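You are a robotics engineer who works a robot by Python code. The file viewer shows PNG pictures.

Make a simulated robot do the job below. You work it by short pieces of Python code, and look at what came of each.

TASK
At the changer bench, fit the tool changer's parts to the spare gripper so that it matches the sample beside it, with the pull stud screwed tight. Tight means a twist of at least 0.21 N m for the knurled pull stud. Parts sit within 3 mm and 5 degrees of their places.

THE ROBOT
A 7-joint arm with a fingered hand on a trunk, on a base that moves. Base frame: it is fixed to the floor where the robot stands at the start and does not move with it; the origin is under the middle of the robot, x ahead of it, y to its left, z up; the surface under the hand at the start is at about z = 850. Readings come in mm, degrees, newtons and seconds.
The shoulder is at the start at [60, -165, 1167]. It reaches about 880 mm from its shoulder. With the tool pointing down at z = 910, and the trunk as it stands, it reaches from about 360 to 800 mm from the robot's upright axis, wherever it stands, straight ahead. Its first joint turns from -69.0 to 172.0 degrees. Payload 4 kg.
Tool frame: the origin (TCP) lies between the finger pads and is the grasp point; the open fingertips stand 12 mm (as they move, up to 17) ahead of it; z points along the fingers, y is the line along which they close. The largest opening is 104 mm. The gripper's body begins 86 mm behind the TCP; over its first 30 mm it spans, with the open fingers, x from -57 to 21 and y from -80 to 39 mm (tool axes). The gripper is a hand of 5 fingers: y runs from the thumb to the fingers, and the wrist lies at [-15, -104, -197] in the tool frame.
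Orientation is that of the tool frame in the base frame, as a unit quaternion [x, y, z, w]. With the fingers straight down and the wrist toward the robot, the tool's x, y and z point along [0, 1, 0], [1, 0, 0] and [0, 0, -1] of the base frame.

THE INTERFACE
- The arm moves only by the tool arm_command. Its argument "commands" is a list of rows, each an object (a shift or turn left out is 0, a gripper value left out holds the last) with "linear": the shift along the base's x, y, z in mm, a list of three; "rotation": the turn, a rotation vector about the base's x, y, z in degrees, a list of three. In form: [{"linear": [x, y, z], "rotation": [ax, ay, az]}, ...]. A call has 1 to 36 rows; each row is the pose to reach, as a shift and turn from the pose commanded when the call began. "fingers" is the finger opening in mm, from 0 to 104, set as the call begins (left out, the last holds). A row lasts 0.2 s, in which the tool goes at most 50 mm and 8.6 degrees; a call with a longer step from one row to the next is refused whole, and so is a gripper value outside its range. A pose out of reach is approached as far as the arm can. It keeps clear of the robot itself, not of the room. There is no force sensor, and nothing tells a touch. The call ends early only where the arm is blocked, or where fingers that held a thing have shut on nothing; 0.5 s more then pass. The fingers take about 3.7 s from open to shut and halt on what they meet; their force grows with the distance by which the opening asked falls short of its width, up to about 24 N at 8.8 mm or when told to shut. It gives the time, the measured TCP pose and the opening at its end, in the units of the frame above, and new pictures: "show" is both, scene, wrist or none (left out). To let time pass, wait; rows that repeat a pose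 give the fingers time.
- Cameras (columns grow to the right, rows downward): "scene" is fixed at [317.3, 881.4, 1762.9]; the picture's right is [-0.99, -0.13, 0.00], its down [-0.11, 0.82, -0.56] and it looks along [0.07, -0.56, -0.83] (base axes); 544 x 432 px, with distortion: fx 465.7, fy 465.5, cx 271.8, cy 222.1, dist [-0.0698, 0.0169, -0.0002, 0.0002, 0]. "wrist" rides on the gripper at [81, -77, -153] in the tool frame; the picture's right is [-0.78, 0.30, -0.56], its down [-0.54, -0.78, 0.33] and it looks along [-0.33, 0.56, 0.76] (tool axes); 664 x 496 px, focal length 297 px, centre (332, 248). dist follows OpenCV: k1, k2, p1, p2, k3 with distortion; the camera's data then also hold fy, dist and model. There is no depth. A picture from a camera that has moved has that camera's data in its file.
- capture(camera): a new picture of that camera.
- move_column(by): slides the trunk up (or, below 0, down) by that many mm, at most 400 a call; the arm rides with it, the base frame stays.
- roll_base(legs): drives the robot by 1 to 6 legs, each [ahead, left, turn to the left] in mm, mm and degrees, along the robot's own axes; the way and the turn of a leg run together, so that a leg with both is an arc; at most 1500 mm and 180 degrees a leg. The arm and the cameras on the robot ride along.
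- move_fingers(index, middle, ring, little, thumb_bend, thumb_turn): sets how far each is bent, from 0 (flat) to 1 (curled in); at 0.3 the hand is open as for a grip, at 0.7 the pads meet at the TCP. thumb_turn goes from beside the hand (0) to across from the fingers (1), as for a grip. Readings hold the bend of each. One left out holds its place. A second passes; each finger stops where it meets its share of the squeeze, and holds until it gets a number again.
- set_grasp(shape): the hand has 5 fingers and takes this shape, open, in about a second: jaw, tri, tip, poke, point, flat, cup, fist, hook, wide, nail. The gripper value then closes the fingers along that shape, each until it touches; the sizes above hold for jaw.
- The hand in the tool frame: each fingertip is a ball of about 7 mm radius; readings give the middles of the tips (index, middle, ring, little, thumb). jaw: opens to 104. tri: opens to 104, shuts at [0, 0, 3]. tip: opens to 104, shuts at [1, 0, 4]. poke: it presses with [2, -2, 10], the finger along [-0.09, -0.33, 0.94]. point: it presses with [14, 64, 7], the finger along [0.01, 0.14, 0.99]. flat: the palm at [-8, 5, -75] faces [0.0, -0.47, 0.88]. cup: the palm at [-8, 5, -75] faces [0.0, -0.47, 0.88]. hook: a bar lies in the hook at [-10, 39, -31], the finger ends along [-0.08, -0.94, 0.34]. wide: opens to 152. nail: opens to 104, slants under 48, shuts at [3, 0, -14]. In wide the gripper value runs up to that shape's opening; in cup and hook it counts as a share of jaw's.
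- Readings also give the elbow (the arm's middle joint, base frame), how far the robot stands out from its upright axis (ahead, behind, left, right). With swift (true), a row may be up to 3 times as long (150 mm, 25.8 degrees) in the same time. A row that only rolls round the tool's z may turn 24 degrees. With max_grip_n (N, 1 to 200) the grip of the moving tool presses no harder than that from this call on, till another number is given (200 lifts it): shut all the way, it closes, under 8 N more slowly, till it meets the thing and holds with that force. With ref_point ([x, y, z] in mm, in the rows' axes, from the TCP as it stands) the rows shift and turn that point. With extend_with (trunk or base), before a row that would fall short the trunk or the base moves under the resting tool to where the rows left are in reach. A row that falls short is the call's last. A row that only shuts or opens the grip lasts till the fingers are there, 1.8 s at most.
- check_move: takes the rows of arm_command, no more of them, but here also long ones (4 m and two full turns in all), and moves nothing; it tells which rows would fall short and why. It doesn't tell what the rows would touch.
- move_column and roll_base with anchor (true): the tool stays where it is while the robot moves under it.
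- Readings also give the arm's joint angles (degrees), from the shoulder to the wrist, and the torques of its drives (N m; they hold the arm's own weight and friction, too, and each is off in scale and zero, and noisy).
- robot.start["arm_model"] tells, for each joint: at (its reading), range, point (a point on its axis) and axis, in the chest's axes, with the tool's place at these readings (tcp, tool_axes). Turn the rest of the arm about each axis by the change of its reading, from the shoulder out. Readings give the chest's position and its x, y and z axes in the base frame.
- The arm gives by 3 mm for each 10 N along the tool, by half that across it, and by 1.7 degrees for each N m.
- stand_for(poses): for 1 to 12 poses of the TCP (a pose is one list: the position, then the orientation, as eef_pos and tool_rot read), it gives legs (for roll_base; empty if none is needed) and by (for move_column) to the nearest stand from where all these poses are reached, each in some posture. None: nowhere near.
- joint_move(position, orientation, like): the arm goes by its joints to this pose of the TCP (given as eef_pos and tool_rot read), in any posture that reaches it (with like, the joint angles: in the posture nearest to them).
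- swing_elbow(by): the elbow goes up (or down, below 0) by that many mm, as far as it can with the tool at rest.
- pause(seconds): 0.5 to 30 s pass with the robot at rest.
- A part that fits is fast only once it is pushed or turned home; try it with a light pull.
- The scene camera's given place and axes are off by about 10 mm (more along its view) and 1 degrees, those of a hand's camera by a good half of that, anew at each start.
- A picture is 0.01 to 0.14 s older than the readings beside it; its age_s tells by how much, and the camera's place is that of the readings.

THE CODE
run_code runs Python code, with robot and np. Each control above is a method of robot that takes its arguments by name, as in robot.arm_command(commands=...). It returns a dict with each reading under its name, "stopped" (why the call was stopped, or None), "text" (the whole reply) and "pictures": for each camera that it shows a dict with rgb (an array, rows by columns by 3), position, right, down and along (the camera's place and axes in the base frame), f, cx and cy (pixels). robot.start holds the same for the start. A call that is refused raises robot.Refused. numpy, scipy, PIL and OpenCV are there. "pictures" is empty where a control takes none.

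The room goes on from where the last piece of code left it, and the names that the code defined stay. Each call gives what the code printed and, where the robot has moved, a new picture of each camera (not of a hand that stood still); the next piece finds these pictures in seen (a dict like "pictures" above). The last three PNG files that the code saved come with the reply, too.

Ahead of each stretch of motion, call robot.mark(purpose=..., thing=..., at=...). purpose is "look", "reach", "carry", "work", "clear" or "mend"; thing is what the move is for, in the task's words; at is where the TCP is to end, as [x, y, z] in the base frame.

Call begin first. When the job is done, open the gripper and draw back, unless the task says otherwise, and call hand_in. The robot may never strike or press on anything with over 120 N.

Request:
begin()

```text
The code runs in /workdir/runs/start0.
time: 0.0
eef_pos: [360.6, 129.4, 1186.7]
tool_rot: [0.707, 0.707, 0.0, -0.001]
opening: 103.4
shape: jaw
bend: [0.3, 0.3, 0.3, 0.3, 0.3, 0.97]
fingertips: [[5.6, 57.6, 2.5], [-11.1, 59.0, 4.2], [-27.9, 58.6, 0.2], [-43.2, 56.4, -19.2], [-0.5, -58.8, 1.7]]
joint angles: [118.4, 6.4, -72.1, 111.8, -92.0, 108.8, -76.4]
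joint torques: [11.79, 4.04, 4.13, -3.71, -0.88, 0.14, -0.44]
elbow: [358.3, -185.8, 1333.6]
trunk travel left (down, up): [-662.0, 248.0]
robot x, y, heading: [-2.1, 1.5, 0.2]
stands out: [437.0, 240.0, 240.0, 255.0]
chest position: [2.2, -0.4, 1166.9]
chest axes: [[1.0, 0.0, -0.0022], [0.0, 1.0, 0.0007], [0.0022, -0.0007, 1.0]]
at 0 s; pictures: scene, wrist
```

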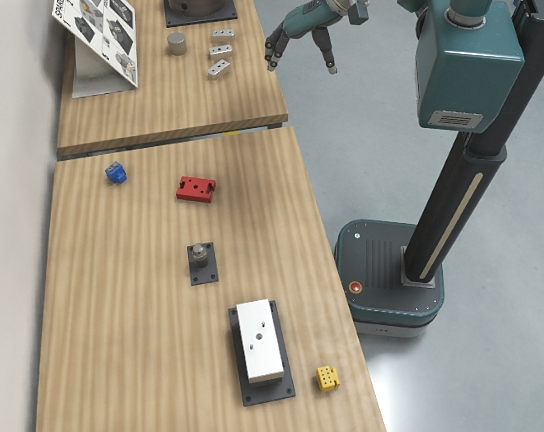

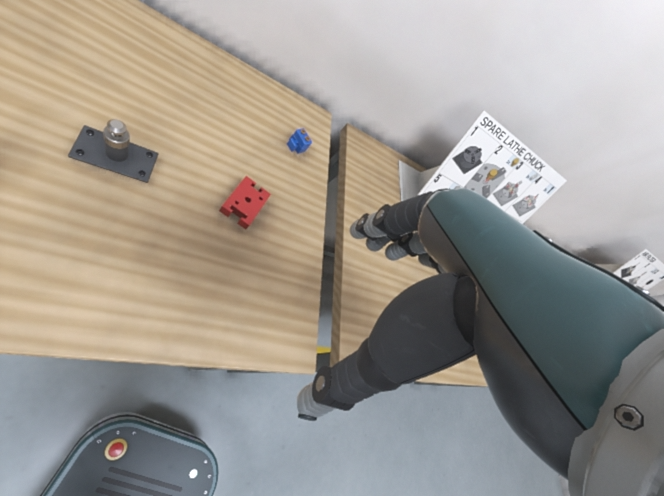

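```python
import cv2, json
from PIL import Image
print(robot.start.keys())
print(robot.start['text'])
print(json.dumps(robot.start['arm_model'],default=str))
P=robot.start['pictures']
for k,v in P.items():
    print(k,{a:b for a,b in v.items() if a!='rgb'})
def save(img,name,box=None,s=1):
    if box is not None:
        x0,y0,x1,y1=box; img=img[y0:y1,x0:x1]
    im=cv2.resize(img,None,fx=s,fy=s,interpolation=cv2.INTER_CUBIC)
    Image.fromarray(im).save(name)
save(P['scene']['rgb'],'s0.png',s=2.5)
save(P['scene']['rgb'],'s1.png',(170,230,370,432),s=5)
save(P['wrist']['rgb'],'w1.png',(40,80,340,260),s=4)
```

```text
dict_keys(['stopped', 'text', 'time', 'eef_pos', 'tool_rot', 'opening', 'shape', 'bend', 'fingertips', 'joint angles', 'joint torques', 'elbow', 'trunk travel left (down, up)', 'robot x, y, heading', 'stands out', 'chest position', 'chest axes', 'pictures', 'arm_model'])
time: 0.0
eef_pos: [360.6, 129.4, 1186.7]
tool_rot: [0.707, 0.707, 0.0, -0.001]
opening: 103.4
shape: jaw
bend: [0.3, 0.3, 0.3, 0.3, 0.3, 0.97]
fingertips: [[5.6, 57.6, 2.5], [-11.1, 59.0, 4.2], [-27.9, 58.6, 0.2], [-43.2, 56.4, -19.2], [-0.5, -58.8, 1.7]]
joint angles: [118.4, 6.4, -72.1, 111.8, -92.0, 108.8, -76.4]
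joint torques: [11.79, 4.04, 4.13, -3.71, -0.88, 0.14, -0.44]
elbow: [358.3, -185.8, 1333.6]
trunk travel left (down, up): [-662.0, 248.0]
robot x, y, heading: [-2.1, 1.5, 0.2]
stands out: [437.0, 240.0, 240.0, 255.0]
chest position: [2.2, -0.4, 1166.9]
chest axes: [[1.0, 0.0, -0.0022], [0.0, 1.0, 0.0007], [0.0022, -0.0007, 1.0]]
{"at": [118.36, 6.44, -72.08, 111.76, -91.99, 108.82, -76.38], "range": [[-66.0, 170.0], [-23.0, 147.0], [-147.0, 147.0], [2.0, 144.0], [-164.0, 164.0], [-115.0, 115.0], [-172.0, 172.0]], "point": [[57.4, -94.1, 0.1], [57.4, -164.1, 0.2], [146.5, -175.5, 48.5], [353.3, -183.2, 167.7], [331.0, -84.1, 191.4], [249.8, 116.0, 218.0], [283.1, 116.0, 174.2]], "axis": [[0.0, -1.0, 0.0007], [0.477, -0.0007, -0.8789], [0.8734, -0.1119, 0.474], [-0.4842, -0.3051, 0.8201], [-0.3729, 0.9198, 0.1221], [-0.7742, -0.2359, -0.5873], [0.6044, -0.0001, -0.7967]], "slides": [false, false, false, false, false, false, false], "tcp": [354.9, 131.0, 21.1], "tool_axes": [[-0.0004, 1.0, -0.0004], [1.0, 0.0004, 0.0032], [0.0032, -0.0004, -1.0]]}
scene {'position': array([ 317.3,  881.4, 1762.9]), 'right': array([-0.9913, -0.1318,  0.    ]), 'down': array([-0.1092,  0.8211, -0.5602]), 'along': array([ 0.0738, -0.5553, -0.8283]), 'f': 465.7, 'cx': 271.8, 'cy': 222.1, 'fy': 465.5, 'dist': array([-0.0698,  0.0169, -0.0002,  0.0002,  0.    ]), 'model': 'radial', 'age_s': 0.066}
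wrist {'position': array([ 282.4,  210.8, 1339.8]), 'right': array([ 0.2962, -0.7761,  0.5567]), 'down': array([-0.7768, -0.5348, -0.3324]), 'along': array([ 0.5558, -0.3339, -0.7613]), 'f': 296.8, 'cx': 332.0, 'cy': 248.0, 'age_s': 0.033}
at 0 s; pictures: s0.png, s1.png, w1.png
```

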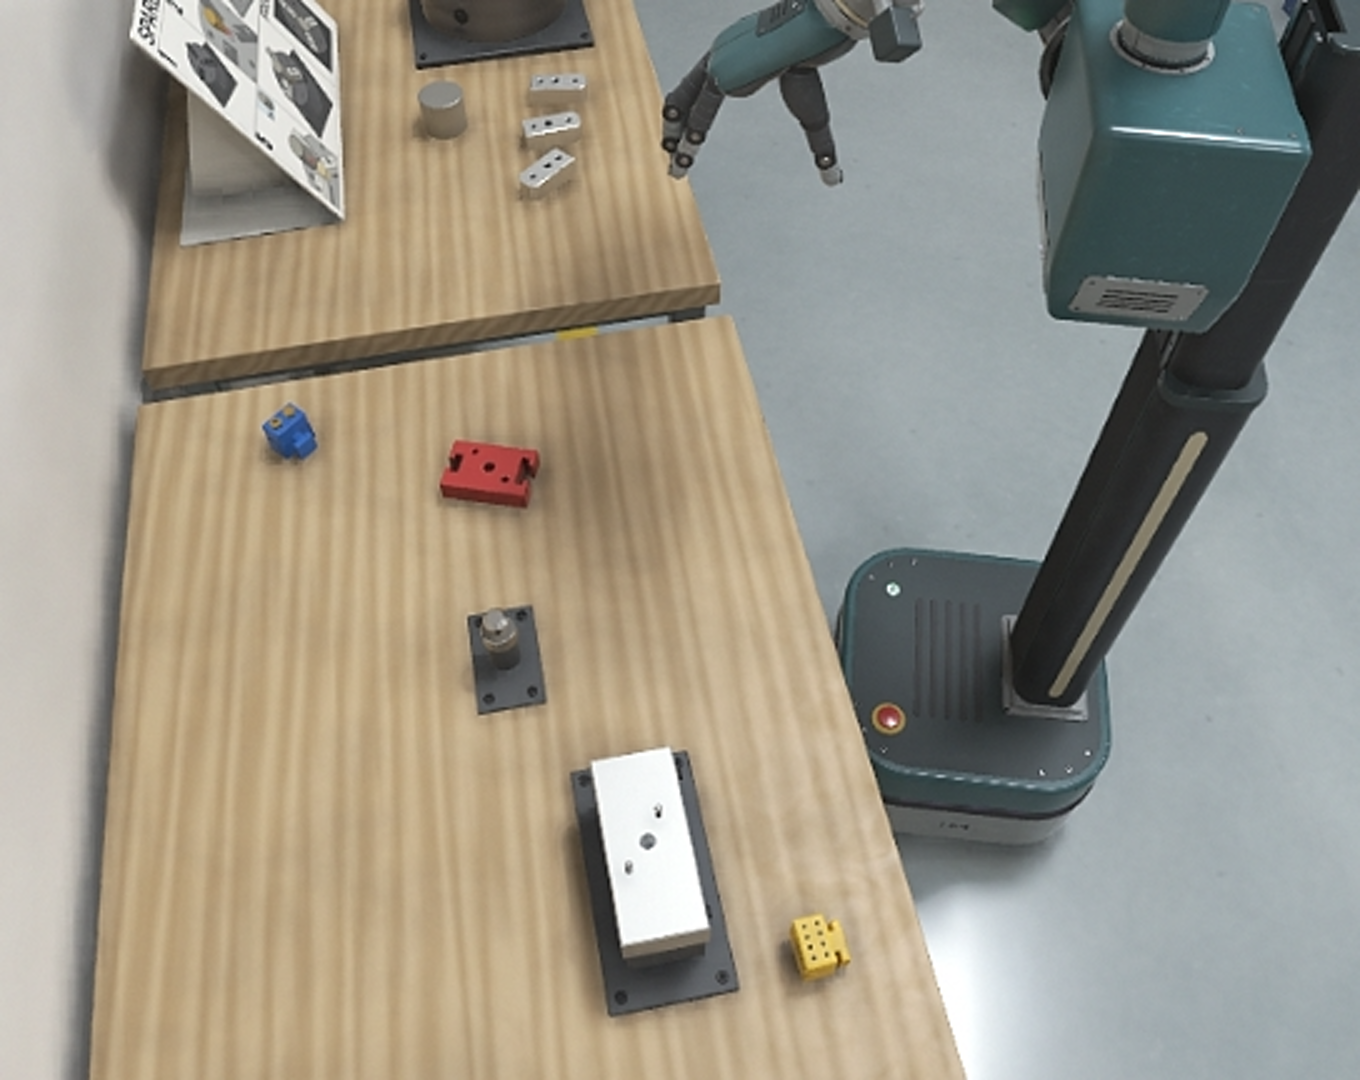

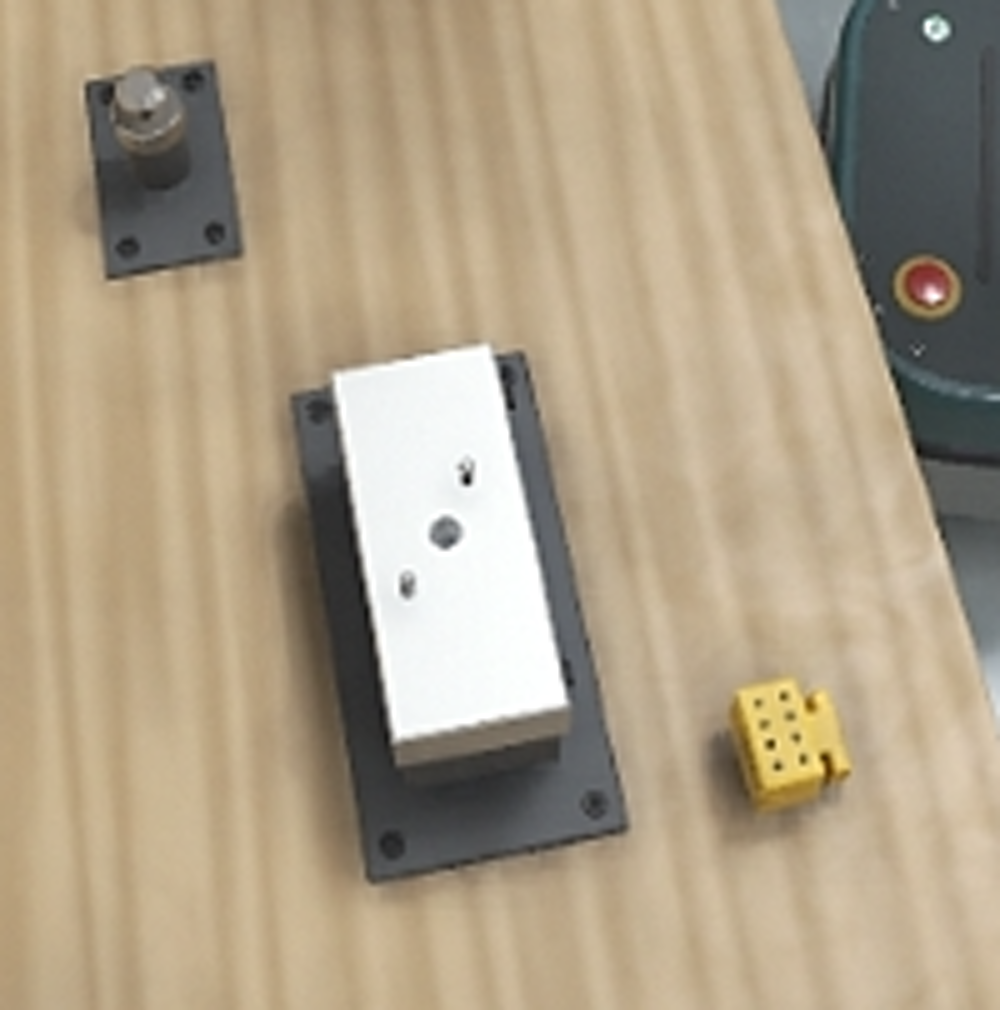

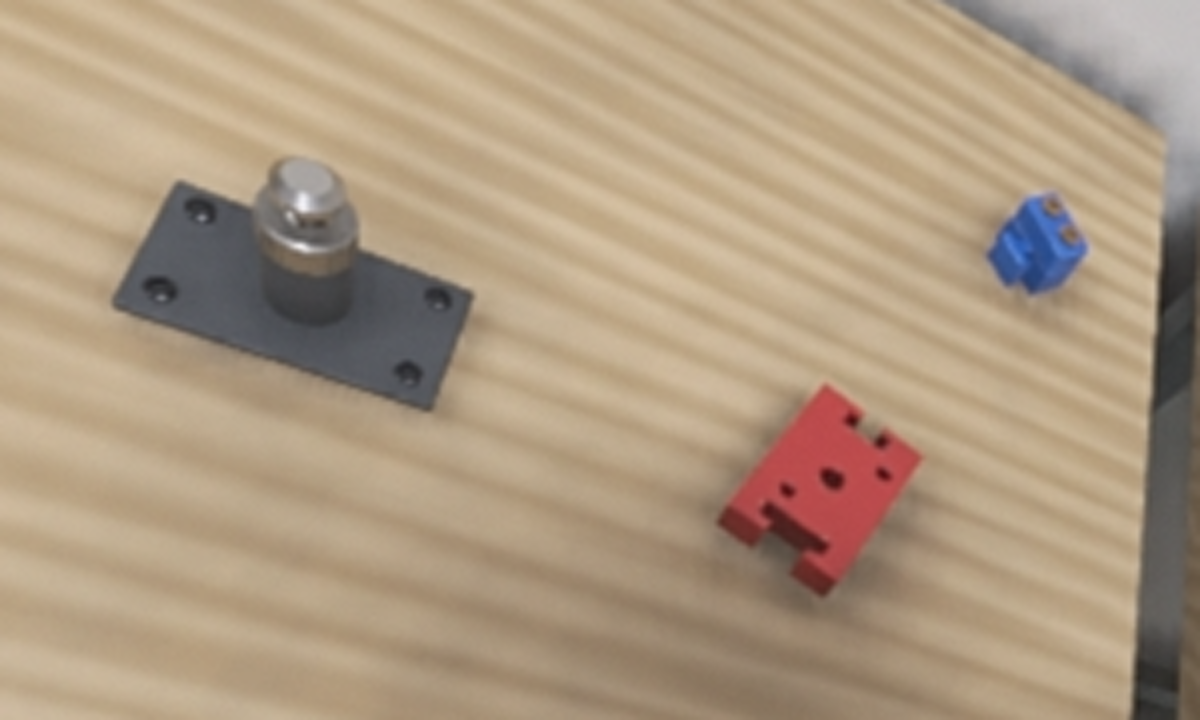

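```python
from scipy.spatial.transform import Rotation as Rot
from scipy.optimize import least_squares
def Rcam(c): return np.stack([c['right'],c['down'],c['along']],1)
def ray(c,u,v):
    K=np.array([[c['f'],0,c['cx']],[0,c.get('fy',c['f']),c['cy']],[0,0,1]])
    if 'dist' in c:
        x,y=cv2.undistortPoints(np.array([[[u,v]]],float),K,np.array(c['dist'],float))[0,0]
    else:
        x,y=(u-c['cx'])/c['f'],(v-c['cy'])/c['f']
    d=Rcam(c)@np.array([x,y,1]); return d/np.linalg.norm(d)
def onz(c,u,v,z):
    d=ray(c,u,v); p=np.array(c['position']); return p+d*(z-p[2])/d[2]
def proj(c,X):
    X=np.atleast_2d(X); q=(X-c['position'])@Rcam(c)
    x=q[:,0]/q[:,2]; y=q[:,1]/q[:,2]
    if 'dist' in c:
        k1,k2,p1,p2,k3=c['dist']; r2=x*x+y*y; k=1+k1*r2+k2*r2*r2+k3*r2**3
        x,y=x*k+2*p1*x*y+p2*(r2+2*x*x), y*k+p1*(r2+2*y*y)+2*p2*x*y
    return np.stack([c['f']*x+c['cx'],c.get('fy',c['f'])*y+c['cy']],1)
def tri(obs):
    A=np.zeros((3,3));b=np.zeros(3)
    for c,u,v in obs:
        d=ray(c,u,v);M=np.eye(3)-np.outer(d,d);A+=M;b+=M@c['position']
    X=np.linalg.solve(A,b)
    return X,[np.round(proj(c,X)[0]-[u,v],1) for c,u,v in obs]
np.set_printoptions(precision=2,suppress=True,linewidth=150)
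S0=P['scene'];W0=P['wrist']
print('red hole',tri([(S0,489/2.5,467/2.5),(W0,40+832/4,80+478/4)]))
print('stud top',tri([(S0,170+140/5,230+88/5),(W0,40+306/4,80+180/4)]))
print('stand corner',tri([(S0,170+107/5,230+278/5),(W0,40+180/4,80+181/4)]))
print('stand corner',tri([(S0,170+243/5,230+256/5),(W0,40+114/4,80+301/4)]))
print('stand corner',tri([(S0,170+215/5,230+60/5),(W0,40+432/4,80+408/4)]))
print('blue',tri([(S0,283/2.5,417/2.5),(W0,40+1060/4,80+220/4)]))
for n,(u,v) in dict(yellow=(170+780/5,230+740/5),c1=(170+370/5,230+882/5),c2=(170+628/5,230+830/5),c3=(170+524/5,230+352/5),c4=(170+291/5,230+395/5),bl=(37,431),br=(386,431),tr=(293,127),tl=(56,162)).items():
    print(n,onz(S0,u,v,855))
for z in (900,920,940): print(z,onz(S0,170+445/5,230+532/5,z))
save(S0['rgb'],'s1.png',(90,150,230,220),s=8)
```

```text
red hole (array([601.18, 198.74, 869.59]), [array([-1.8, -1.8]), array([-3. ,  1.8])])
stud top (array([545.59, 396.64, 918.94]), [array([-2.8, -2. ]), array([-5. ,  2.7])])
stand corner (array([558.48, 452.92, 848.17]), [array([-3.2, -2. ]), array([-5.3,  2.8])])
stand corner (array([501.95, 434.81, 848.22]), [array([-3.4, -1.9]), array([-5.8,  3.4])])
stand corner (array([532.6 , 338.48, 850.58]), [array([-2.7, -1.8]), array([-4.2,  2.7])])
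blue (array([814.85, 175.47, 889.06]), [array([-1.6, -2.5]), array([-3. ,  1.3])])
yellow [246.4  619.69 855.  ]
c1 [394.88 692.9  855.  ]
c2 [301.11 661.11 855.  ]
c3 [365.51 470.36 855.  ]
c4 [459.79 502.81 855.  ]
bl [767.03 792.33 855.  ]
br [130.13 703.04 855.  ]
tr [382.1 -46.9 855. ]
tl [984.75 158.63 855.  ]
900 [383.59 569.66 900.  ]
920 [382.05 576.88 920.  ]
940 [380.52 584.11 940.  ]
at 0 s; pictures: s1.png
```

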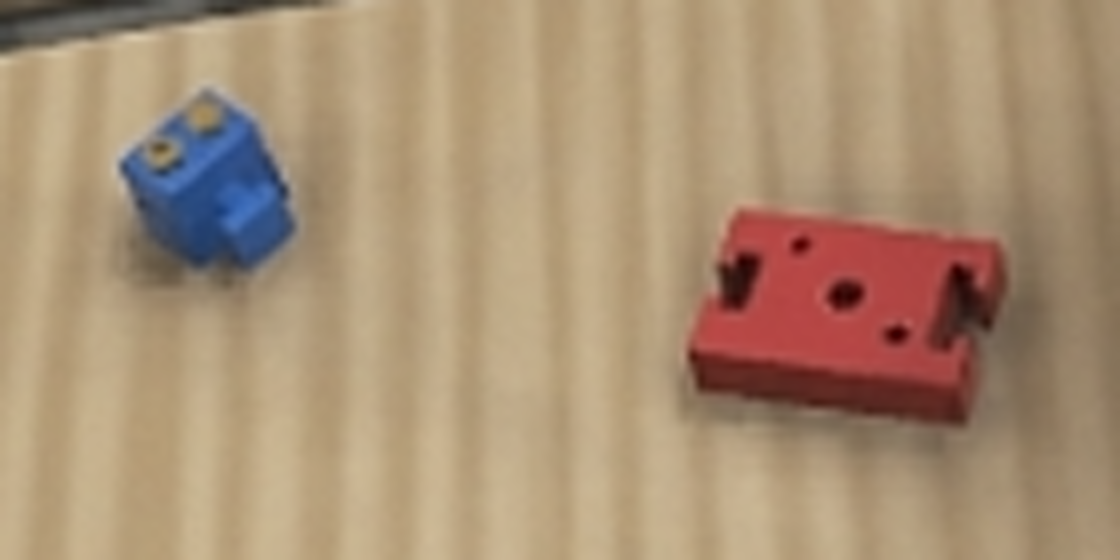

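```python
def sp(u,v,z): return onz(S0,90+(u+.5)/8-.5,150+(v+.5)/8-.5,z)
pts={k:sp(*v,870) for k,v in dict(c=(845,295),h1=(800,244),h2=(896,333),a=(738,209),b=(1002,243),cc=(967,377),d=(689,346)).items()}
for k,v in pts.items(): print(k,v,v-pts['c'])
print('len',np.linalg.norm(pts['a']-pts['b']),np.linalg.norm(pts['cc']-pts['d']),np.linalg.norm(pts['a']-pts['d']),np.linalg.norm(pts['cc']-pts['b']))
ax=(pts['a']+pts['d']-pts['b']-pts['cc']);ax/=np.linalg.norm(ax);ay=np.cross([0,0,1],ax);print('axis to small slot',np.degrees(np.arctan2(ax[1],ax[0])))
for k in('h1','h2'): print(k,(pts[k]-pts['c'])@ax,(pts[k]-pts['c'])@ay)
def sp2(u,v,z): return onz(S0,170+(u+.5)/5-.5,230+(v+.5)/5-.5,z)
th=np.radians(18.6);U=np.array([np.cos(th),np.sin(th),0]);V=np.array([-np.sin(th),np.cos(th),0])
for z in (910,930):
    c=sp2(445,532,z)
    for k,v in dict(A=(467,480),B=(407,594),w1=(333,374),w2=(490,344),w3=(570,701),w4=(392,741)).items():
        d=sp2(*v,z)-c; print(z,k,round(d@U,1),round(d@V,1))
b1=sp(162,154,885);b2=sp(205,116,885);print(b1,b2,np.degrees(np.arctan2(*(b2-b1)[[1,0]])))
y1=sp2(759,702,880);y2=sp2(777,765,880);print(y1,y2,np.degrees(np.arctan2(*(y2-y1)[[1,0]])))
save(S0['rgb'],'s1.png',(305,355,355,405),s=16)
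save(S0['rgb'],'s2.png',(235,310,285,360),s=16)
```

```text
c [596.61 203.03 870.  ] [0. 0. 0.]
h1 [614.98 185.17 870.  ] [ 18.37 -17.86   0.  ]
h2 [577.9  215.41 870.  ] [-18.71  12.38  -0.  ]
a [637.48 173.94 870.  ] [ 40.86 -29.09   0.  ]
b [552.98 176.67 870.  ] [-43.64 -26.36   0.  ]
cc [553.02 229.03 870.  ] [-43.59  26.     0.  ]
d [639.31 228.48 870.  ] [42.7  25.45  0.  ]
len 84.54376807498994 86.2949575047052 54.567418912950444 52.36197988001591
axis to small slot -1.1024812503424437
h1 18.708990977989046 -17.506104107202002
h2 -18.94951911025959 12.016420384496907
910 A -12.0 -19.0
910 B 18.3 21.2
910 w1 32.0 -72.6
910 w2 -31.4 -73.6
910 w3 -33.5 72.5
910 w4 32.9 74.5
930 A -11.7 -18.5
930 B 17.9 20.7
930 w1 31.3 -70.9
930 w2 -30.7 -71.8
930 w3 -32.7 70.8
930 w4 32.1 72.7
[816.84 187.12 885.  ] [808.4 170.3 885. ] -116.67079821901403
[258.11 612.87 880.  ] [249.6  635.71 880.  ] 110.43300312152766
at 0 s; pictures: s1.png, s2.png
```

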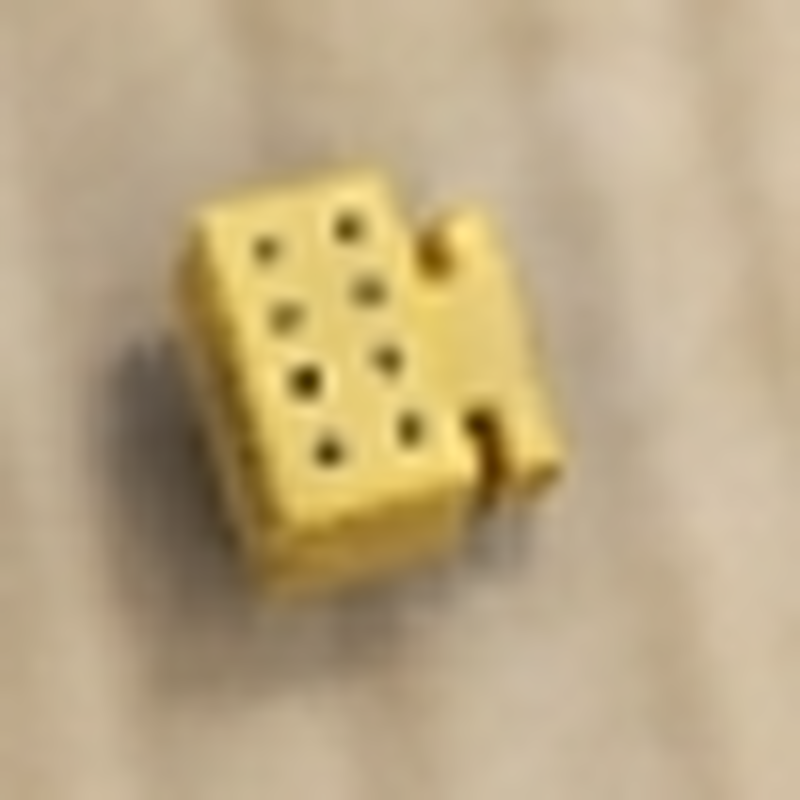

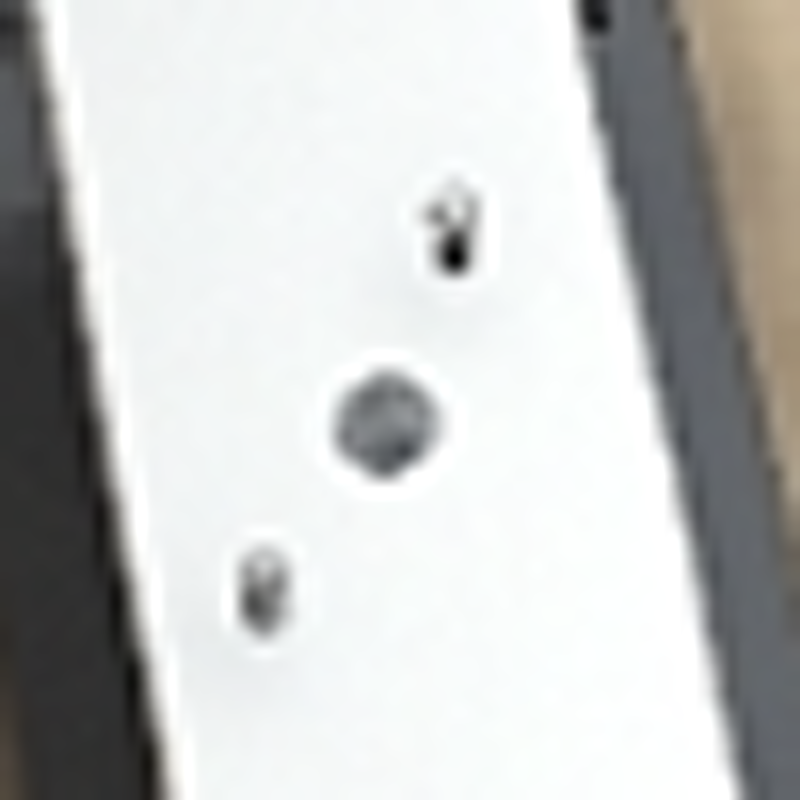

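```python
AM=robot.start['arm_model']
q0=np.array(AM['at']);rng=np.array(AM['range']);PT=np.array(AM['point']);AX=np.array(AM['axis']);AX/=np.linalg.norm(AX,axis=1)[:,None]
T0=np.array(AM['tcp']);R0=np.array(AM['tool_axes']).T
def rodr(a,t):
    K=np.array([[0,-a[2],a[1]],[a[2],0,-a[0]],[-a[1],a[0],0]]);return np.eye(3)+np.sin(t)*K+(1-np.cos(t))*K@K
def fk(q,full=False):
    R=np.eye(3);t=np.zeros(3);ps=[];axs=[]
    for i in range(7):
        ps.append(R@PT[i]+t);axs.append(R@AX[i])
        Ri=rodr(AX[i],np.radians(q[i]-q0[i]));ti=PT[i]-Ri@PT[i]
        t=R@ti+t;R=R@Ri
    p=R@T0+t;Rt=R@R0
    return (p,Rt,np.array(ps),np.array(axs)) if full else (p,Rt)
def Rdown(psi):
    a=np.radians(psi);y=np.array([np.cos(a),np.sin(a),0]);z=np.array([0,0,-1.]);return np.stack([np.cross(y,z),y,z],1)
def ik(p,R,q,it=60,center=0.0):
    q=np.array(q,float);mid=rng.mean(1);half=(rng[:,1]-rng[:,0])/2
    for _ in range(it):
        pp,RR,ps,axs=fk(q,True)
        e=np.r_[(p-pp)/300,Rot.from_matrix(R@RR.T).as_rotvec()]
        J=np.vstack([np.cross(axs,pp-ps).T/300,axs.T])
        s=(q-mid)/half
        Jp=J.T@np.linalg.inv(J@J.T+1e-3*np.eye(6))
        dq=Jp@e-center*(np.eye(7)-Jp@J)@(s**5)
        dq=np.degrees(dq);m=np.abs(dq).max()
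        if m>15:dq*=15/m
        q=np.clip(q+dq,rng[:,0],rng[:,1])
    pp,RR=fk(q)
    return q,np.linalg.norm(p-pp),np.degrees(np.linalg.norm(Rot.from_matrix(R@RR.T).as_rotvec()))
def Rz(d): return Rot.from_euler('z',d,degrees=True).as_matrix()
def ikw(p,psi,stand,q,**k):
    x,y,h,zc=stand;Rb=Rz(h)
    return ik(Rb.T@(np.array(p,float)-[x,y,zc]),Rb.T@Rdown(psi),q,**k)
def quat(R): return Rot.from_matrix(R).as_quat().tolist()
st=list((40*U+330*V)[:2])+[18.6,1167]
print(st)
for name,p,psis in [('plate',(600,200,865),range(0,-131,-26)),('grip',(382,577,935),range(0,200,30)),('grip',(382,577,935),range(0,-130,-30)),('blue',(813,177,875),range(0,-131,-26)),('yellow',(250,620,870),range(0,140,28))]:
    q=q0
    for psi in psis:
        q,e,er=ikw(p,psi,st,q,center=0.3)
        print(name,psi,q.round(0),round(e,1),round(er,1),fk(q,True)[2][3].round(0))
```

```text
[np.float64(-67.34583566797967), np.float64(325.5219476750861), 18.6, 1167]
plate 0 [  77.   65.  -91.   97. -131.   58. -116.] 0.0 0.0 [ 215. -464.  -36.]
plate -26 [  83.   58.  -99.   95. -133.   74.  -87.] 0.0 0.0 [ 251. -443.  -25.]
plate -52 [  89.   50. -107.   88. -124.   87.  -65.] 0.0 0.0 [ 292. -411.   -7.]
plate -78 [  92.   41. -112.   76. -111.   95.  -47.] 0.0 0.0 [ 326. -374.    2.]
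plate -104 [  91.   34. -114.   60.  -97.  102.  -33.] 0.0 0.0 [ 350. -338.   -2.]
plate -130 [  88.   27. -113.   40.  -85.  108.  -21.] 0.0 0.0 [ 367. -304.  -19.]
grip 0 [ 105.    6. -112.  103. -113.   83.  -61.] 0.0 0.0 [ 387. -183.   84.]
grip 30 [  99.   18. -106.  109. -124.   71.  -90.] 0.0 0.0 [ 384. -250.   46.]
grip 60 [  96.   25. -103.  108. -117.   53. -127.] 0.0 0.0 [ 372. -293.   27.]
grip 90 [  88.   28.  -93.   99.  -93.   49. -172.] 5.3 7.7 [ 367. -305.  -11.]
grip 120 [  70.   17.  -65.   82.  -87.   78. -172.] 34.4 51.1 [ 370. -248. -106.]
grip 150 [  72.    2.  -60.   58.  -85.   98. -172.] 57.6 85.6 [ 384. -160.  -95.]
grip 180 [  83.  -22.  -68.   10.  -84.  110. -172.] 83.5 132.9 [364. -20. -31.]
grip 0 [ 105.    6. -112.  103. -113.   83.  -61.] 0.0 0.0 [ 387. -183.   84.]
grip -30 [ 107.   -3. -115.   90.  -97.   93.  -41.] 0.0 0.0 [ 383. -127.   93.]
grip -60 [ 106.   -9. -117.   75.  -81.  101.  -24.] 0.0 0.0 [380. -90.  81.]
grip -90 [ 101.  -13. -117.   60.  -68.  108.   -6.] 0.1 0.0 [380. -72.  57.]
grip -120 [  97.  -12. -114.   48.  -58.  112.   15.] 0.1 0.0 [384. -74.  33.]
blue 0 [  80.   30.  -92.   19.  -93.   44. -164.] 23.2 5.0 [ 358. -317.  -51.]
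blue -26 [  81.   18.  -98.    2. -102.   50. -141.] 24.0 0.3 [ 382. -249.  -56.]
blue -52 [  81.   15. -104.    2. -108.   63. -111.] 47.7 0.5 [ 386. -232.  -58.]
blue -78 [  81.   13. -106.    2. -110.   78.  -88.] 80.7 2.2 [ 389. -221.  -54.]
blue -104 [  83.   13. -105.    2. -109.   92.  -68.] 115.3 5.1 [ 390. -219.  -45.]
blue -130 [  85.   13. -102.    2. -105.  103.  -48.] 146.2 8.8 [ 391. -224.  -32.]
yellow 0 [  99.  -12. -114.  103. -113.   89.  -42.] 0.0 0.0 [383. -74.  45.]
yellow 28 [  96.   -3. -113.  112. -129.   79.  -64.] 0.0 0.0 [ 395. -129.   31.]
yellow 56 [  88.    9. -107.  115. -137.   66.  -97.] 0.0 0.0 [ 396. -197.  -14.]
yellow 84 [  91.   14. -109.  112. -125.   44. -131.] 0.0 0.0 [ 392. -227.   -2.]
yellow 112 [  86.   15. -103.  103.  -93.   41. -172.] 10.2 14.9 [ 389. -236.  -28.]
at 0 s; pictures: none, as the robot has not moved
```

```python
import time
def margin(q): return np.min(np.minimum(q-rng[:,0],rng[:,1]-q))
for h in (18.6,30,40):
  for u0 in (0,50):
    for v0 in (200,280,360):
        st=list((u0*U+v0*V)[:2])+[h,1167];out=[]
        for name,p,psi in [('plate',(600,200,865),-91),('grip',(382,577,935),18.6),('yel',(250,620,870),110),('g-70',(382,577,960),-70),('g60',(382,577,960),60)]:
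            q,e,er=ikw(p,(psi+h)/2,st,q0,center=0.3,it=15)
            q,e,er=ikw(p,psi,st,q,center=0.5,it=30)
            out.append(f"{name} m{margin(q):.0f} e{e:.0f} q4 {q[3]:.0f} q6 {q[5]:.0f}")
        print(h,u0,v0,' | '.join(out))
poses=[list(p)+quat(Rdown(psi)) for p,psi in [((600,200,865),-91),((382,577,935),18.6),((250,620,870),110),((546,397,905),0)]]
print(robot.stand_for(poses=poses)['text'])
print(robot.stand_for(poses=[[813,177,875]+quat(Rdown(-116.7))])['text'])
```

```text
18.6 0 200 plate m14 e0 q4 53 q6 101 | grip m15 e0 q4 78 q6 75 | yel m0 e14 q4 74 q6 48 | g-70 m0 e111 q4 29 q6 115 | g60 m26 e0 q4 83 q6 52
18.6 0 280 plate m16 e0 q4 54 q6 99 | grip m28 e0 q4 93 q6 74 | yel m0 e14 q4 89 q6 47 | g-70 m1 e0 q4 44 q6 111 | g60 m39 e0 q4 94 q6 51
18.6 0 360 plate m19 e0 q4 51 q6 96 | grip m40 e0 q4 103 q6 73 | yel m0 e16 q4 99 q6 48 | g-70 m10 e0 q4 65 q6 105 | g60 m33 e0 q4 102 q6 51
18.6 50 200 plate m14 e0 q4 71 q6 101 | grip m15 e0 q4 88 q6 78 | yel m0 e5 q4 85 q6 41 | g-70 m0 e100 q4 37 q6 115 | g60 m27 e0 q4 93 q6 55
18.6 50 280 plate m15 e0 q4 72 q6 100 | grip m28 e0 q4 102 q6 77 | yel m0 e4 q4 99 q6 37 | g-70 m4 e0 q4 61 q6 108 | g60 m39 e0 q4 105 q6 55
18.6 50 360 plate m17 e0 q4 70 q6 98 | grip m31 e0 q4 113 q6 77 | yel m0 e7 q4 109 q6 36 | g-70 m13 e0 q4 78 q6 102 | g60 m31 e0 q4 113 q6 55
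30 0 200 plate m14 e0 q4 66 q6 101 | grip m29 e0 q4 87 q6 77 | yel m0 e8 q4 84 q6 43 | g-70 m0 e1 q4 29 q6 115 | g60 m41 e0 q4 92 q6 55
30 0 280 plate m15 e0 q4 66 q6 100 | grip m38 e0 q4 101 q6 77 | yel m0 e8 q4 97 q6 41 | g-70 m8 e0 q4 59 q6 107 | g60 m41 e0 q4 103 q6 56
30 0 360 plate m17 e0 q4 63 q6 98 | grip m33 e0 q4 111 q6 78 | yel m0 e12 q4 107 q6 43 | g-70 m12 e0 q4 77 q6 103 | g60 m34 e0 q4 110 q6 55
30 50 200 plate m13 e0 q4 81 q6 102 | grip m28 e0 q4 96 q6 80 | yel m3 e0 q4 93 q6 36 | g-70 m3 e0 q4 49 q6 112 | g60 m41 e0 q4 101 q6 59
30 50 280 plate m13 e0 q4 82 q6 102 | grip m34 e0 q4 110 q6 80 | yel m6 e0 q4 106 q6 30 | g-70 m10 e0 q4 72 q6 105 | g60 m32 e0 q4 112 q6 60
30 50 360 plate m15 e0 q4 79 q6 100 | grip m24 e0 q4 120 q6 82 | yel m1 e0 q4 117 q6 29 | g-70 m14 e0 q4 88 q6 101 | g60 m24 e0 q4 120 q6 60
40 0 200 plate m12 e0 q4 74 q6 103 | grip m35 e0 q4 95 q6 80 | yel m0 e3 q4 92 q6 39 | g-70 m4 e0 q4 48 q6 111 | g60 m45 e0 q4 99 q6 59
40 0 280 plate m13 e0 q4 74 q6 102 | grip m34 e0 q4 108 q6 81 | yel m0 e3 q4 105 q6 37 | g-70 m9 e0 q4 70 q6 106 | g60 m35 e0 q4 109 q6 60
40 0 360 plate m16 e0 q4 70 q6 99 | grip m27 e0 q4 117 q6 82 | yel m0 e8 q4 114 q6 39 | g-70 m11 e0 q4 85 q6 104 | g60 m28 e0 q4 116 q6 59
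40 50 200 plate m11 e0 q4 88 q6 104 | grip m33 e0 q4 103 q6 82 | yel m13 e0 q4 100 q6 32 | g-70 m7 e0 q4 61 q6 108 | g60 m36 e0 q4 108 q6 64
40 50 280 plate m11 e0 q4 88 q6 104 | grip m28 e0 q4 116 q6 84 | yel m15 e0 q4 113 q6 30 | g-70 m11 e0 q4 81 q6 104 | g60 m25 e0 q4 119 q6 65
40 50 360 plate m13 e0 q4 84 q6 102 | grip m18 e0 q4 126 q6 87 | yel m7 e0 q4 123 q6 32 | g-70 m13 e0 q4 96 q6 102 | g60 m18 e0 q4 126 q6 64
legs: [[75.0, 300.0, 0.0]]
by: 0.0
legs: [[225.0, 375.0, 0.0], [0.0, 0.0, 15.0]]
by: 0.0
at 0 s; pictures: scene, wrist
```

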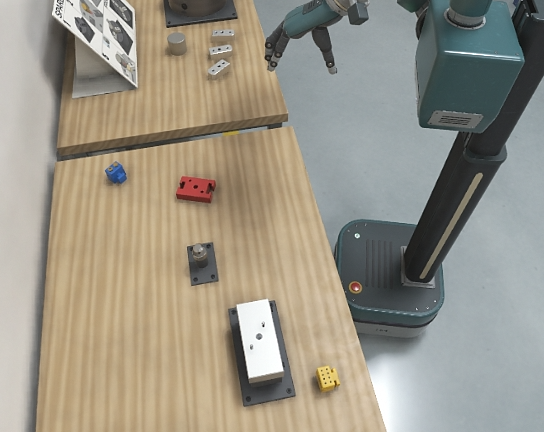

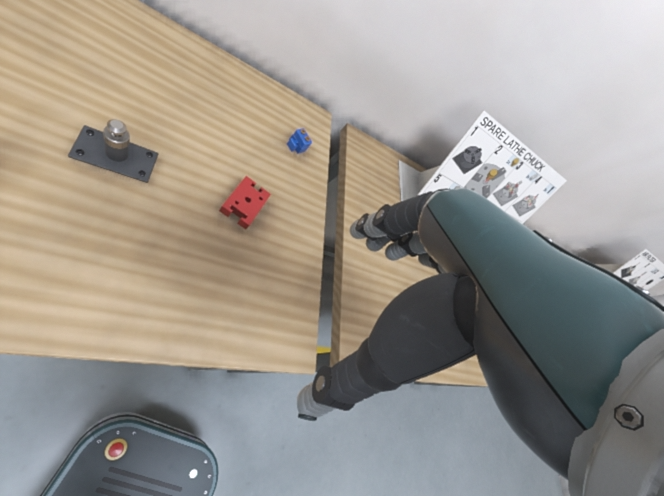

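```python
LOG=[]
def rec(r,name=None):
    global cur
    cur=r
    print({k:r[k] for k in('stopped','time','eef_pos','tool_rot','opening','joint angles','robot x, y, heading') if k in r})
    return r
robot.mark(purpose='reach',thing='red adapter plate (stand at the changer bench)',at=[166,631,1187])
r=rec(robot.roll_base(legs=[[44,326,35]]))
print(r['text'])
```

```text
{'stopped': None, 'time': 2.1, 'eef_pos': [163.7, 632.2, 1186.3], 'tool_rot': [0.46, 0.888, -0.001, 0.0], 'opening': 103.4, 'joint angles': [118.4, 6.6, -72.0, 111.9, -91.9, 108.9, -76.3], 'robot x, y, heading': [-51.5, 315.3, 35.3]}
time: 2.1
eef_pos: [163.7, 632.2, 1186.3]
tool_rot: [0.46, 0.888, -0.001, 0.0]
opening: 103.4
shape: jaw
bend: [0.3, 0.3, 0.3, 0.3, 0.3, 0.97]
fingertips: [[5.6, 57.6, 2.5], [-11.1, 59.0, 4.2], [-27.9, 58.6, 0.2], [-43.2, 56.4, -19.2], [-0.5, -58.8, 1.7]]
joint angles: [118.4, 6.6, -72.0, 111.9, -91.9, 108.9, -76.3]
joint torques: [11.21, 5.17, 4.47, -3.16, -0.87, 0.23, -0.44]
elbow: [340.9, 369.4, 1336.5]
trunk travel left (down, up): [-662.0, 248.0]
robot x, y, heading: [-51.5, 315.3, 35.3]
stands out: [437.0, 240.0, 241.0, 251.0]
chest position: [-55.1, 318.8, 1167.9]
chest axes: [[0.8174, 0.5761, -0.0026], [-0.5761, 0.8174, -0.0027], [0.0006, 0.0037, 1.0]]
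at 2 s; pictures: scene, wrist
```

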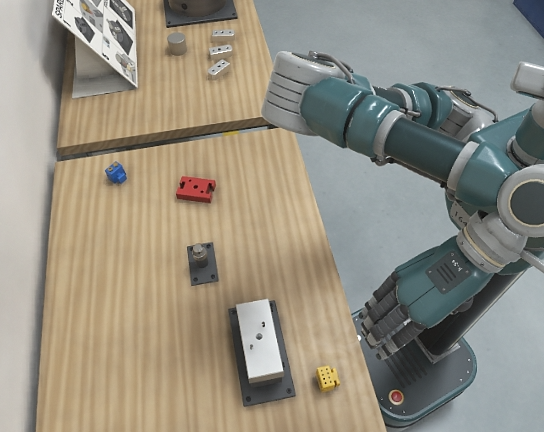

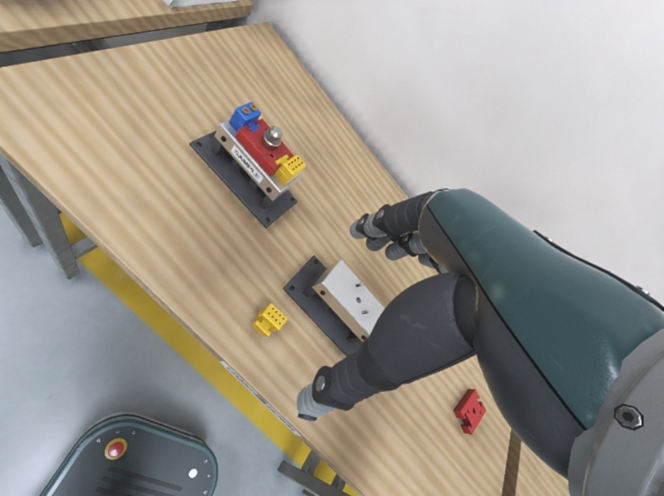

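```python
W1=seen['wrist'];S1=seen['scene']
print({a:b for a,b in W1.items() if a!='rgb'})
VIEWS={'W0':(W0,robot.start),'W1':(W1,r)}
save(W1['rgb'],'w1.png',(180,90,320,235),s=8)
save(W1['rgb'],'w2.png',(240,245,400,365),s=8)
save(W1['rgb'],'w3.png',(0,130,400,496),s=3)
c=robot.capture(camera='wrist');print(c.keys() if isinstance(c,dict) else c)
```

```text
{'position': array([  53.9,  653.5, 1339. ]), 'right': array([ 0.69, -0.46,  0.56]), 'down': array([-0.33, -0.89, -0.33]), 'along': array([ 0.65,  0.05, -0.76]), 'f': 296.8, 'cx': 332.0, 'cy': 248.0, 'age_s': 0.041}
dict_keys(['stopped', 'text', 'taken', 'pictures'])
at 2 s; pictures: w1.png, w2.png, w3.png
```

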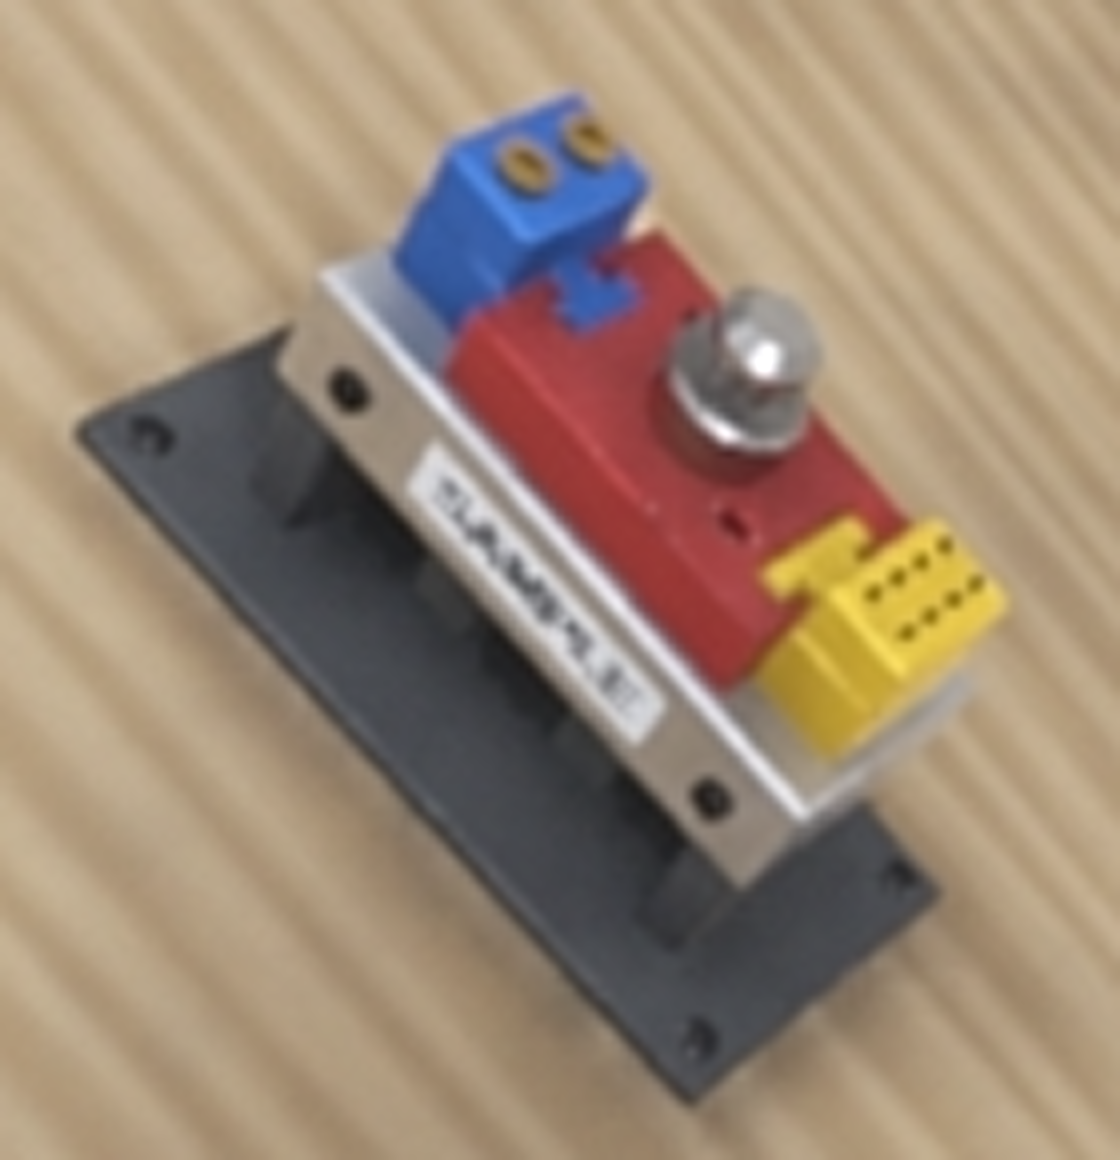

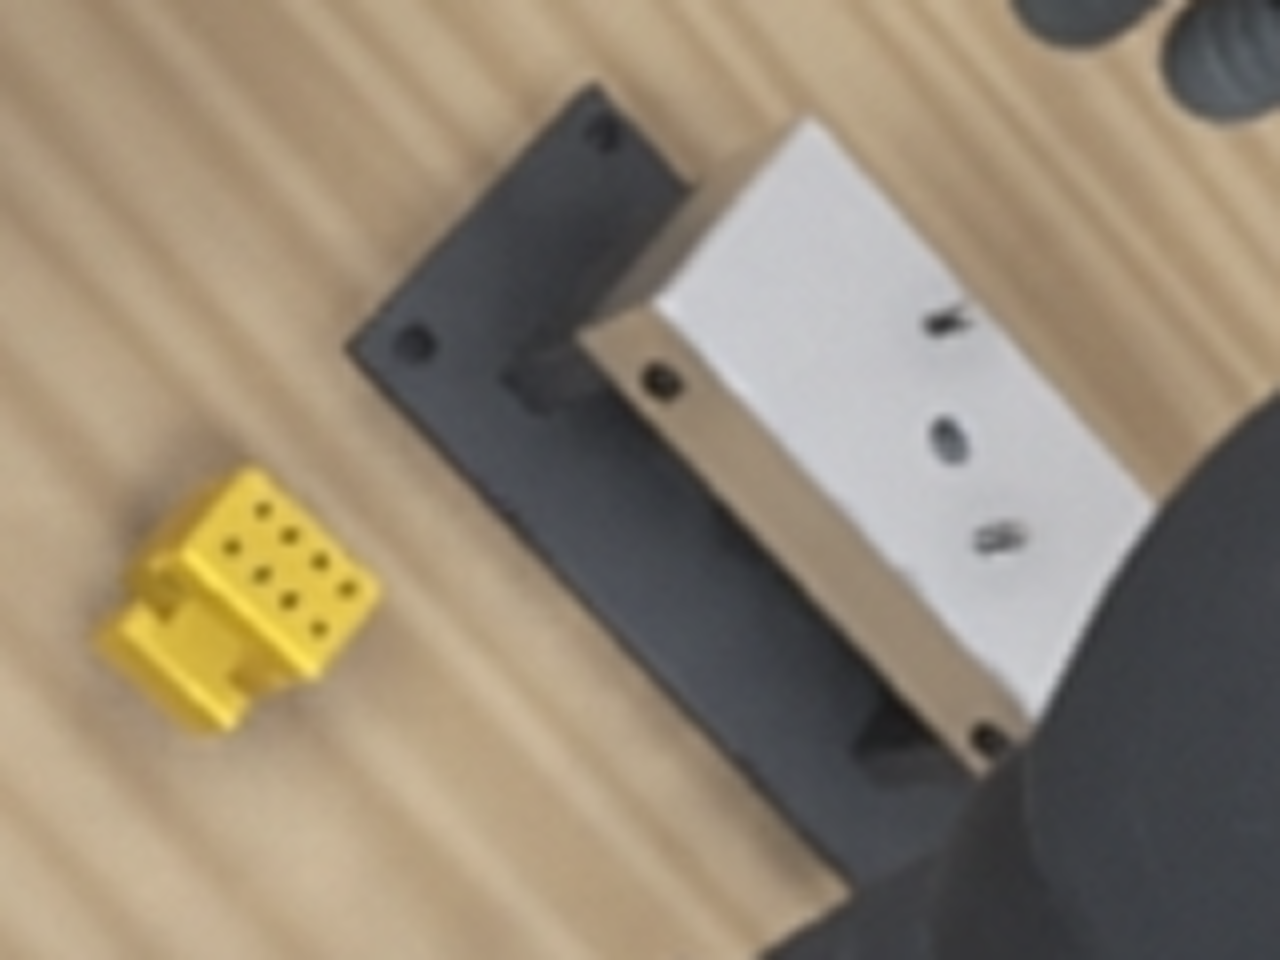

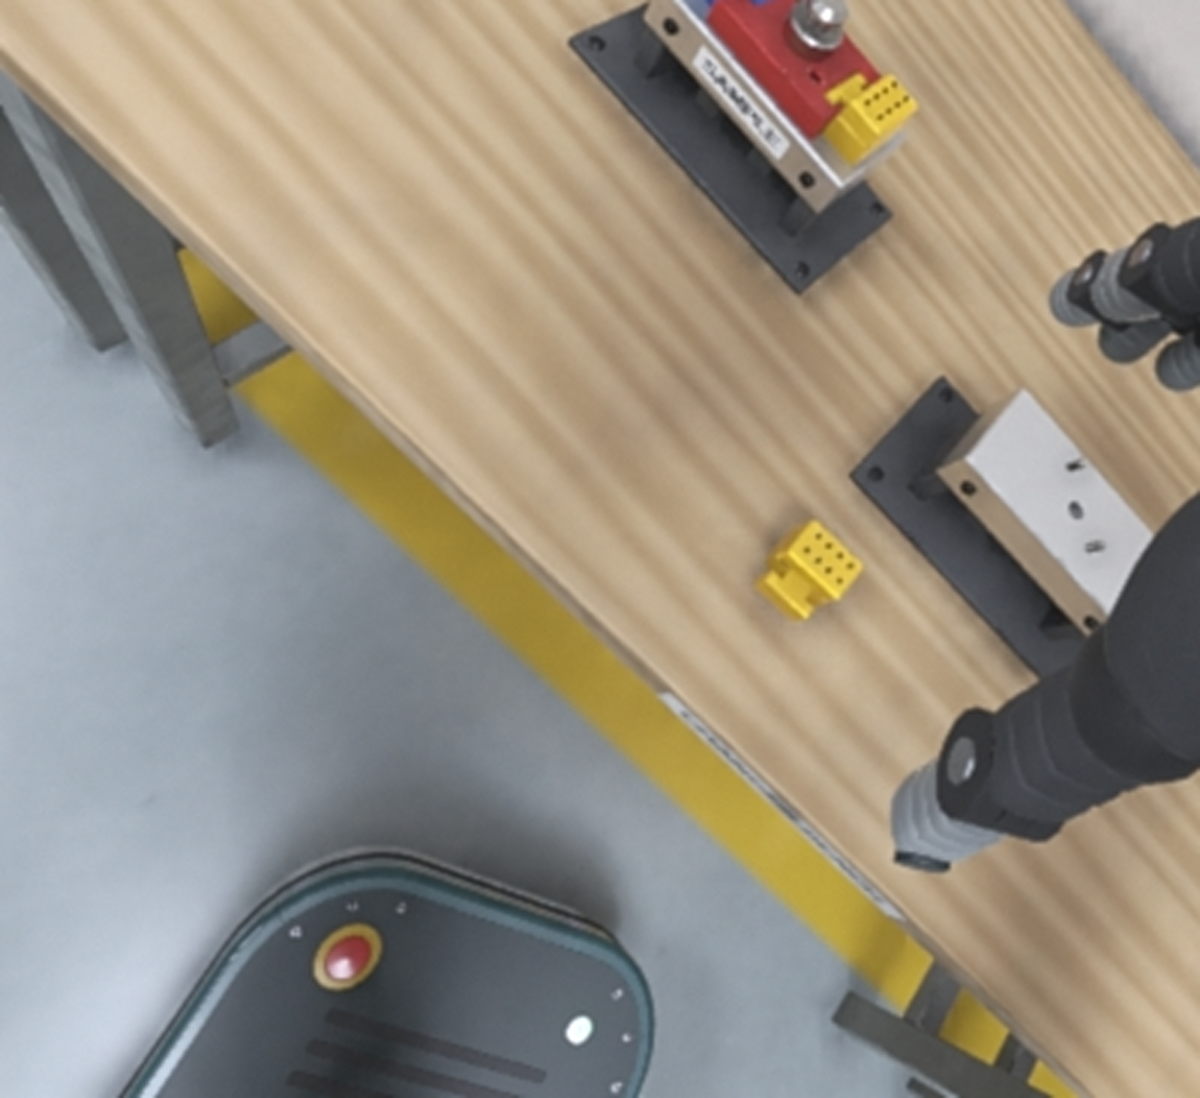

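```python
def cp(box,s): return lambda u,v:(box[0]+(u+.5)/s-.5,box[1]+(v+.5)/s-.5)
a=cp((240,245),8);b=cp((170,230),5)
for n,w,s in [('hole',(948,440),(445,532)),('w4',(810,115),(392,741)),('w3',(655,300),(570,701)),('c2',(345,347),(628,830)),('c1',(595,82),(370,882)),('yel',(263,510),(777,765)),('yel2',(319,628),(784,696))]:
    print(n,tri([(W1,*a(*w)),(S0,*b(*s))]))
def pose(r): return np.array(r['eef_pos'],float),Rot.from_quat(r['tool_rot']).as_matrix()
def psi_of(R): return np.degrees(np.arctan2(R[1,1],R[0,1]))
for k,(c,rr) in VIEWS.items():
    p,R=pose(rr);print(k,R.T@(c['position']-p));print(np.round(R.T@Rcam(c),4).tolist())
from scipy.interpolate import CubicSpline,PchipInterpolator
CMD=list(pose(r))
def plan(wps,vmax=40,wmax=7.5,nmin=2):
    """wps: list of (pos,R); smooth rows from the commanded pose"""
    p0,Rs=CMD;ps=[p0]+[np.array(w[0],float) for w in wps];rv=[np.zeros(3)]
    for w in wps:
        v=np.degrees(Rot.from_matrix(w[1]@Rs.T).as_rotvec());n=np.linalg.norm(v)
        if n>90:
            v2=v*(1-360/n)
            if np.linalg.norm(v2-rv[-1])<np.linalg.norm(v-rv[-1]): v=v2
        rv.append(v)
    X=np.c_[np.array(ps)-p0,np.array(rv)]
    d=np.diff(X,axis=0);cost=np.maximum(np.maximum(np.linalg.norm(d[:,:3],axis=1)/vmax,np.linalg.norm(d[:,3:],axis=1)/wmax),1e-3)
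    s=np.r_[0,np.cumsum(cost)];f=PchipInterpolator(s,X) if len(wps)>1 else (lambda t:np.outer(t/s[-1],X[-1]))
    tt=np.linspace(0,s[-1],600);Y=f(tt);d=np.diff(Y,axis=0)
    L=np.r_[0,np.cumsum(np.maximum(np.linalg.norm(d[:,:3],axis=1)/vmax,np.linalg.norm(d[:,3:],axis=1)/wmax)+1e-9)]
    n=nmin
    while True:
        w=np.minimum(1,np.minimum(np.arange(1,n+1),np.arange(n,0,-1))/2.5)
        if w.sum()>=L[-1]:break
        n+=1
    Y=f(np.interp(np.cumsum(w)/w.sum()*L[-1],L,tt))
    return [{'linear':y[:3].round(3).tolist(),'rotation':y[3:].round(3).tolist()} for y in Y]
def go(wps,name=None,vmax=40,wmax=7.5,nmin=2,**k):
    rows=plan(wps,vmax,wmax,nmin)
    r=rec(robot.arm_command(commands=rows,**k))
    if r['stopped']:
        print(r['text']);CMD[:]=pose(r)
    else: CMD[:]=[np.array(wps[-1][0],float),wps[-1][1]]
    p,R=pose(r);print('  rows',len(rows),'err',p-CMD[0],np.degrees(Rot.from_matrix(R@CMD[1].T).as_rotvec()))
    if name: snap(name,r)
    return r
SC={}
def snap(name,r):
    VIEWS[name]=(robot.capture(camera='wrist')['pictures']['wrist'],r)
    SC[name]=robot.capture(camera='scene')['pictures']['scene']
rows=plan([((370,510,1020),Rdown(-5)),((600,200,950),Rdown(-91))]);print(len(rows));print(robot.check_move(commands=rows)['text'])
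```

```text
hole (array([381.69, 581.97, 948.34]), [array([-1.9, -1.7]), array([-0.2, -2.4])])
w4 (array([389.83, 657.98, 946.94]), [array([-2.5, -2. ]), array([-0.5, -3.3])])
w3 (array([329.61, 638.15, 949.46]), [array([-2. , -1.6]), array([-0.5, -2.4])])
c2 (array([304.34, 659.63, 872.53]), [array([-2.5, -1.8]), array([-0.8, -2.9])])
c1 (array([396.75, 689.89, 872.89]), [array([-2.6, -2. ]), array([-0.8, -3.6])])
yel (array([253.63, 638.7 , 908.27]), [array([-2.7, -1.9]), array([-0.8, -2.8])])
yel2 (array([252.68, 613.71, 909.45]), [array([-2.5, -1.9]), array([-0.6, -2.6])])
W0 [  81.62  -78.42 -152.87]
[[-0.7753, -0.5353, -0.335], [0.2954, -0.7763, 0.5569], [-0.5582, 0.3327, 0.76]]
W1 [  80.6   -77.67 -152.64]
[[-0.7753, -0.5353, -0.3353], [0.2964, -0.777, 0.5553], [-0.5578, 0.3312, 0.761]]
21
every row is in reach
fingertips at the last pose, as now bent (base frame): [[605.0, 139.0, 947.0], [588.0, 138.0, 946.0], [571.0, 139.0, 950.0], [556.0, 141.0, 969.0], [601.0, 256.0, 948.0]]
at 2 s; pictures: scene, wrist
```

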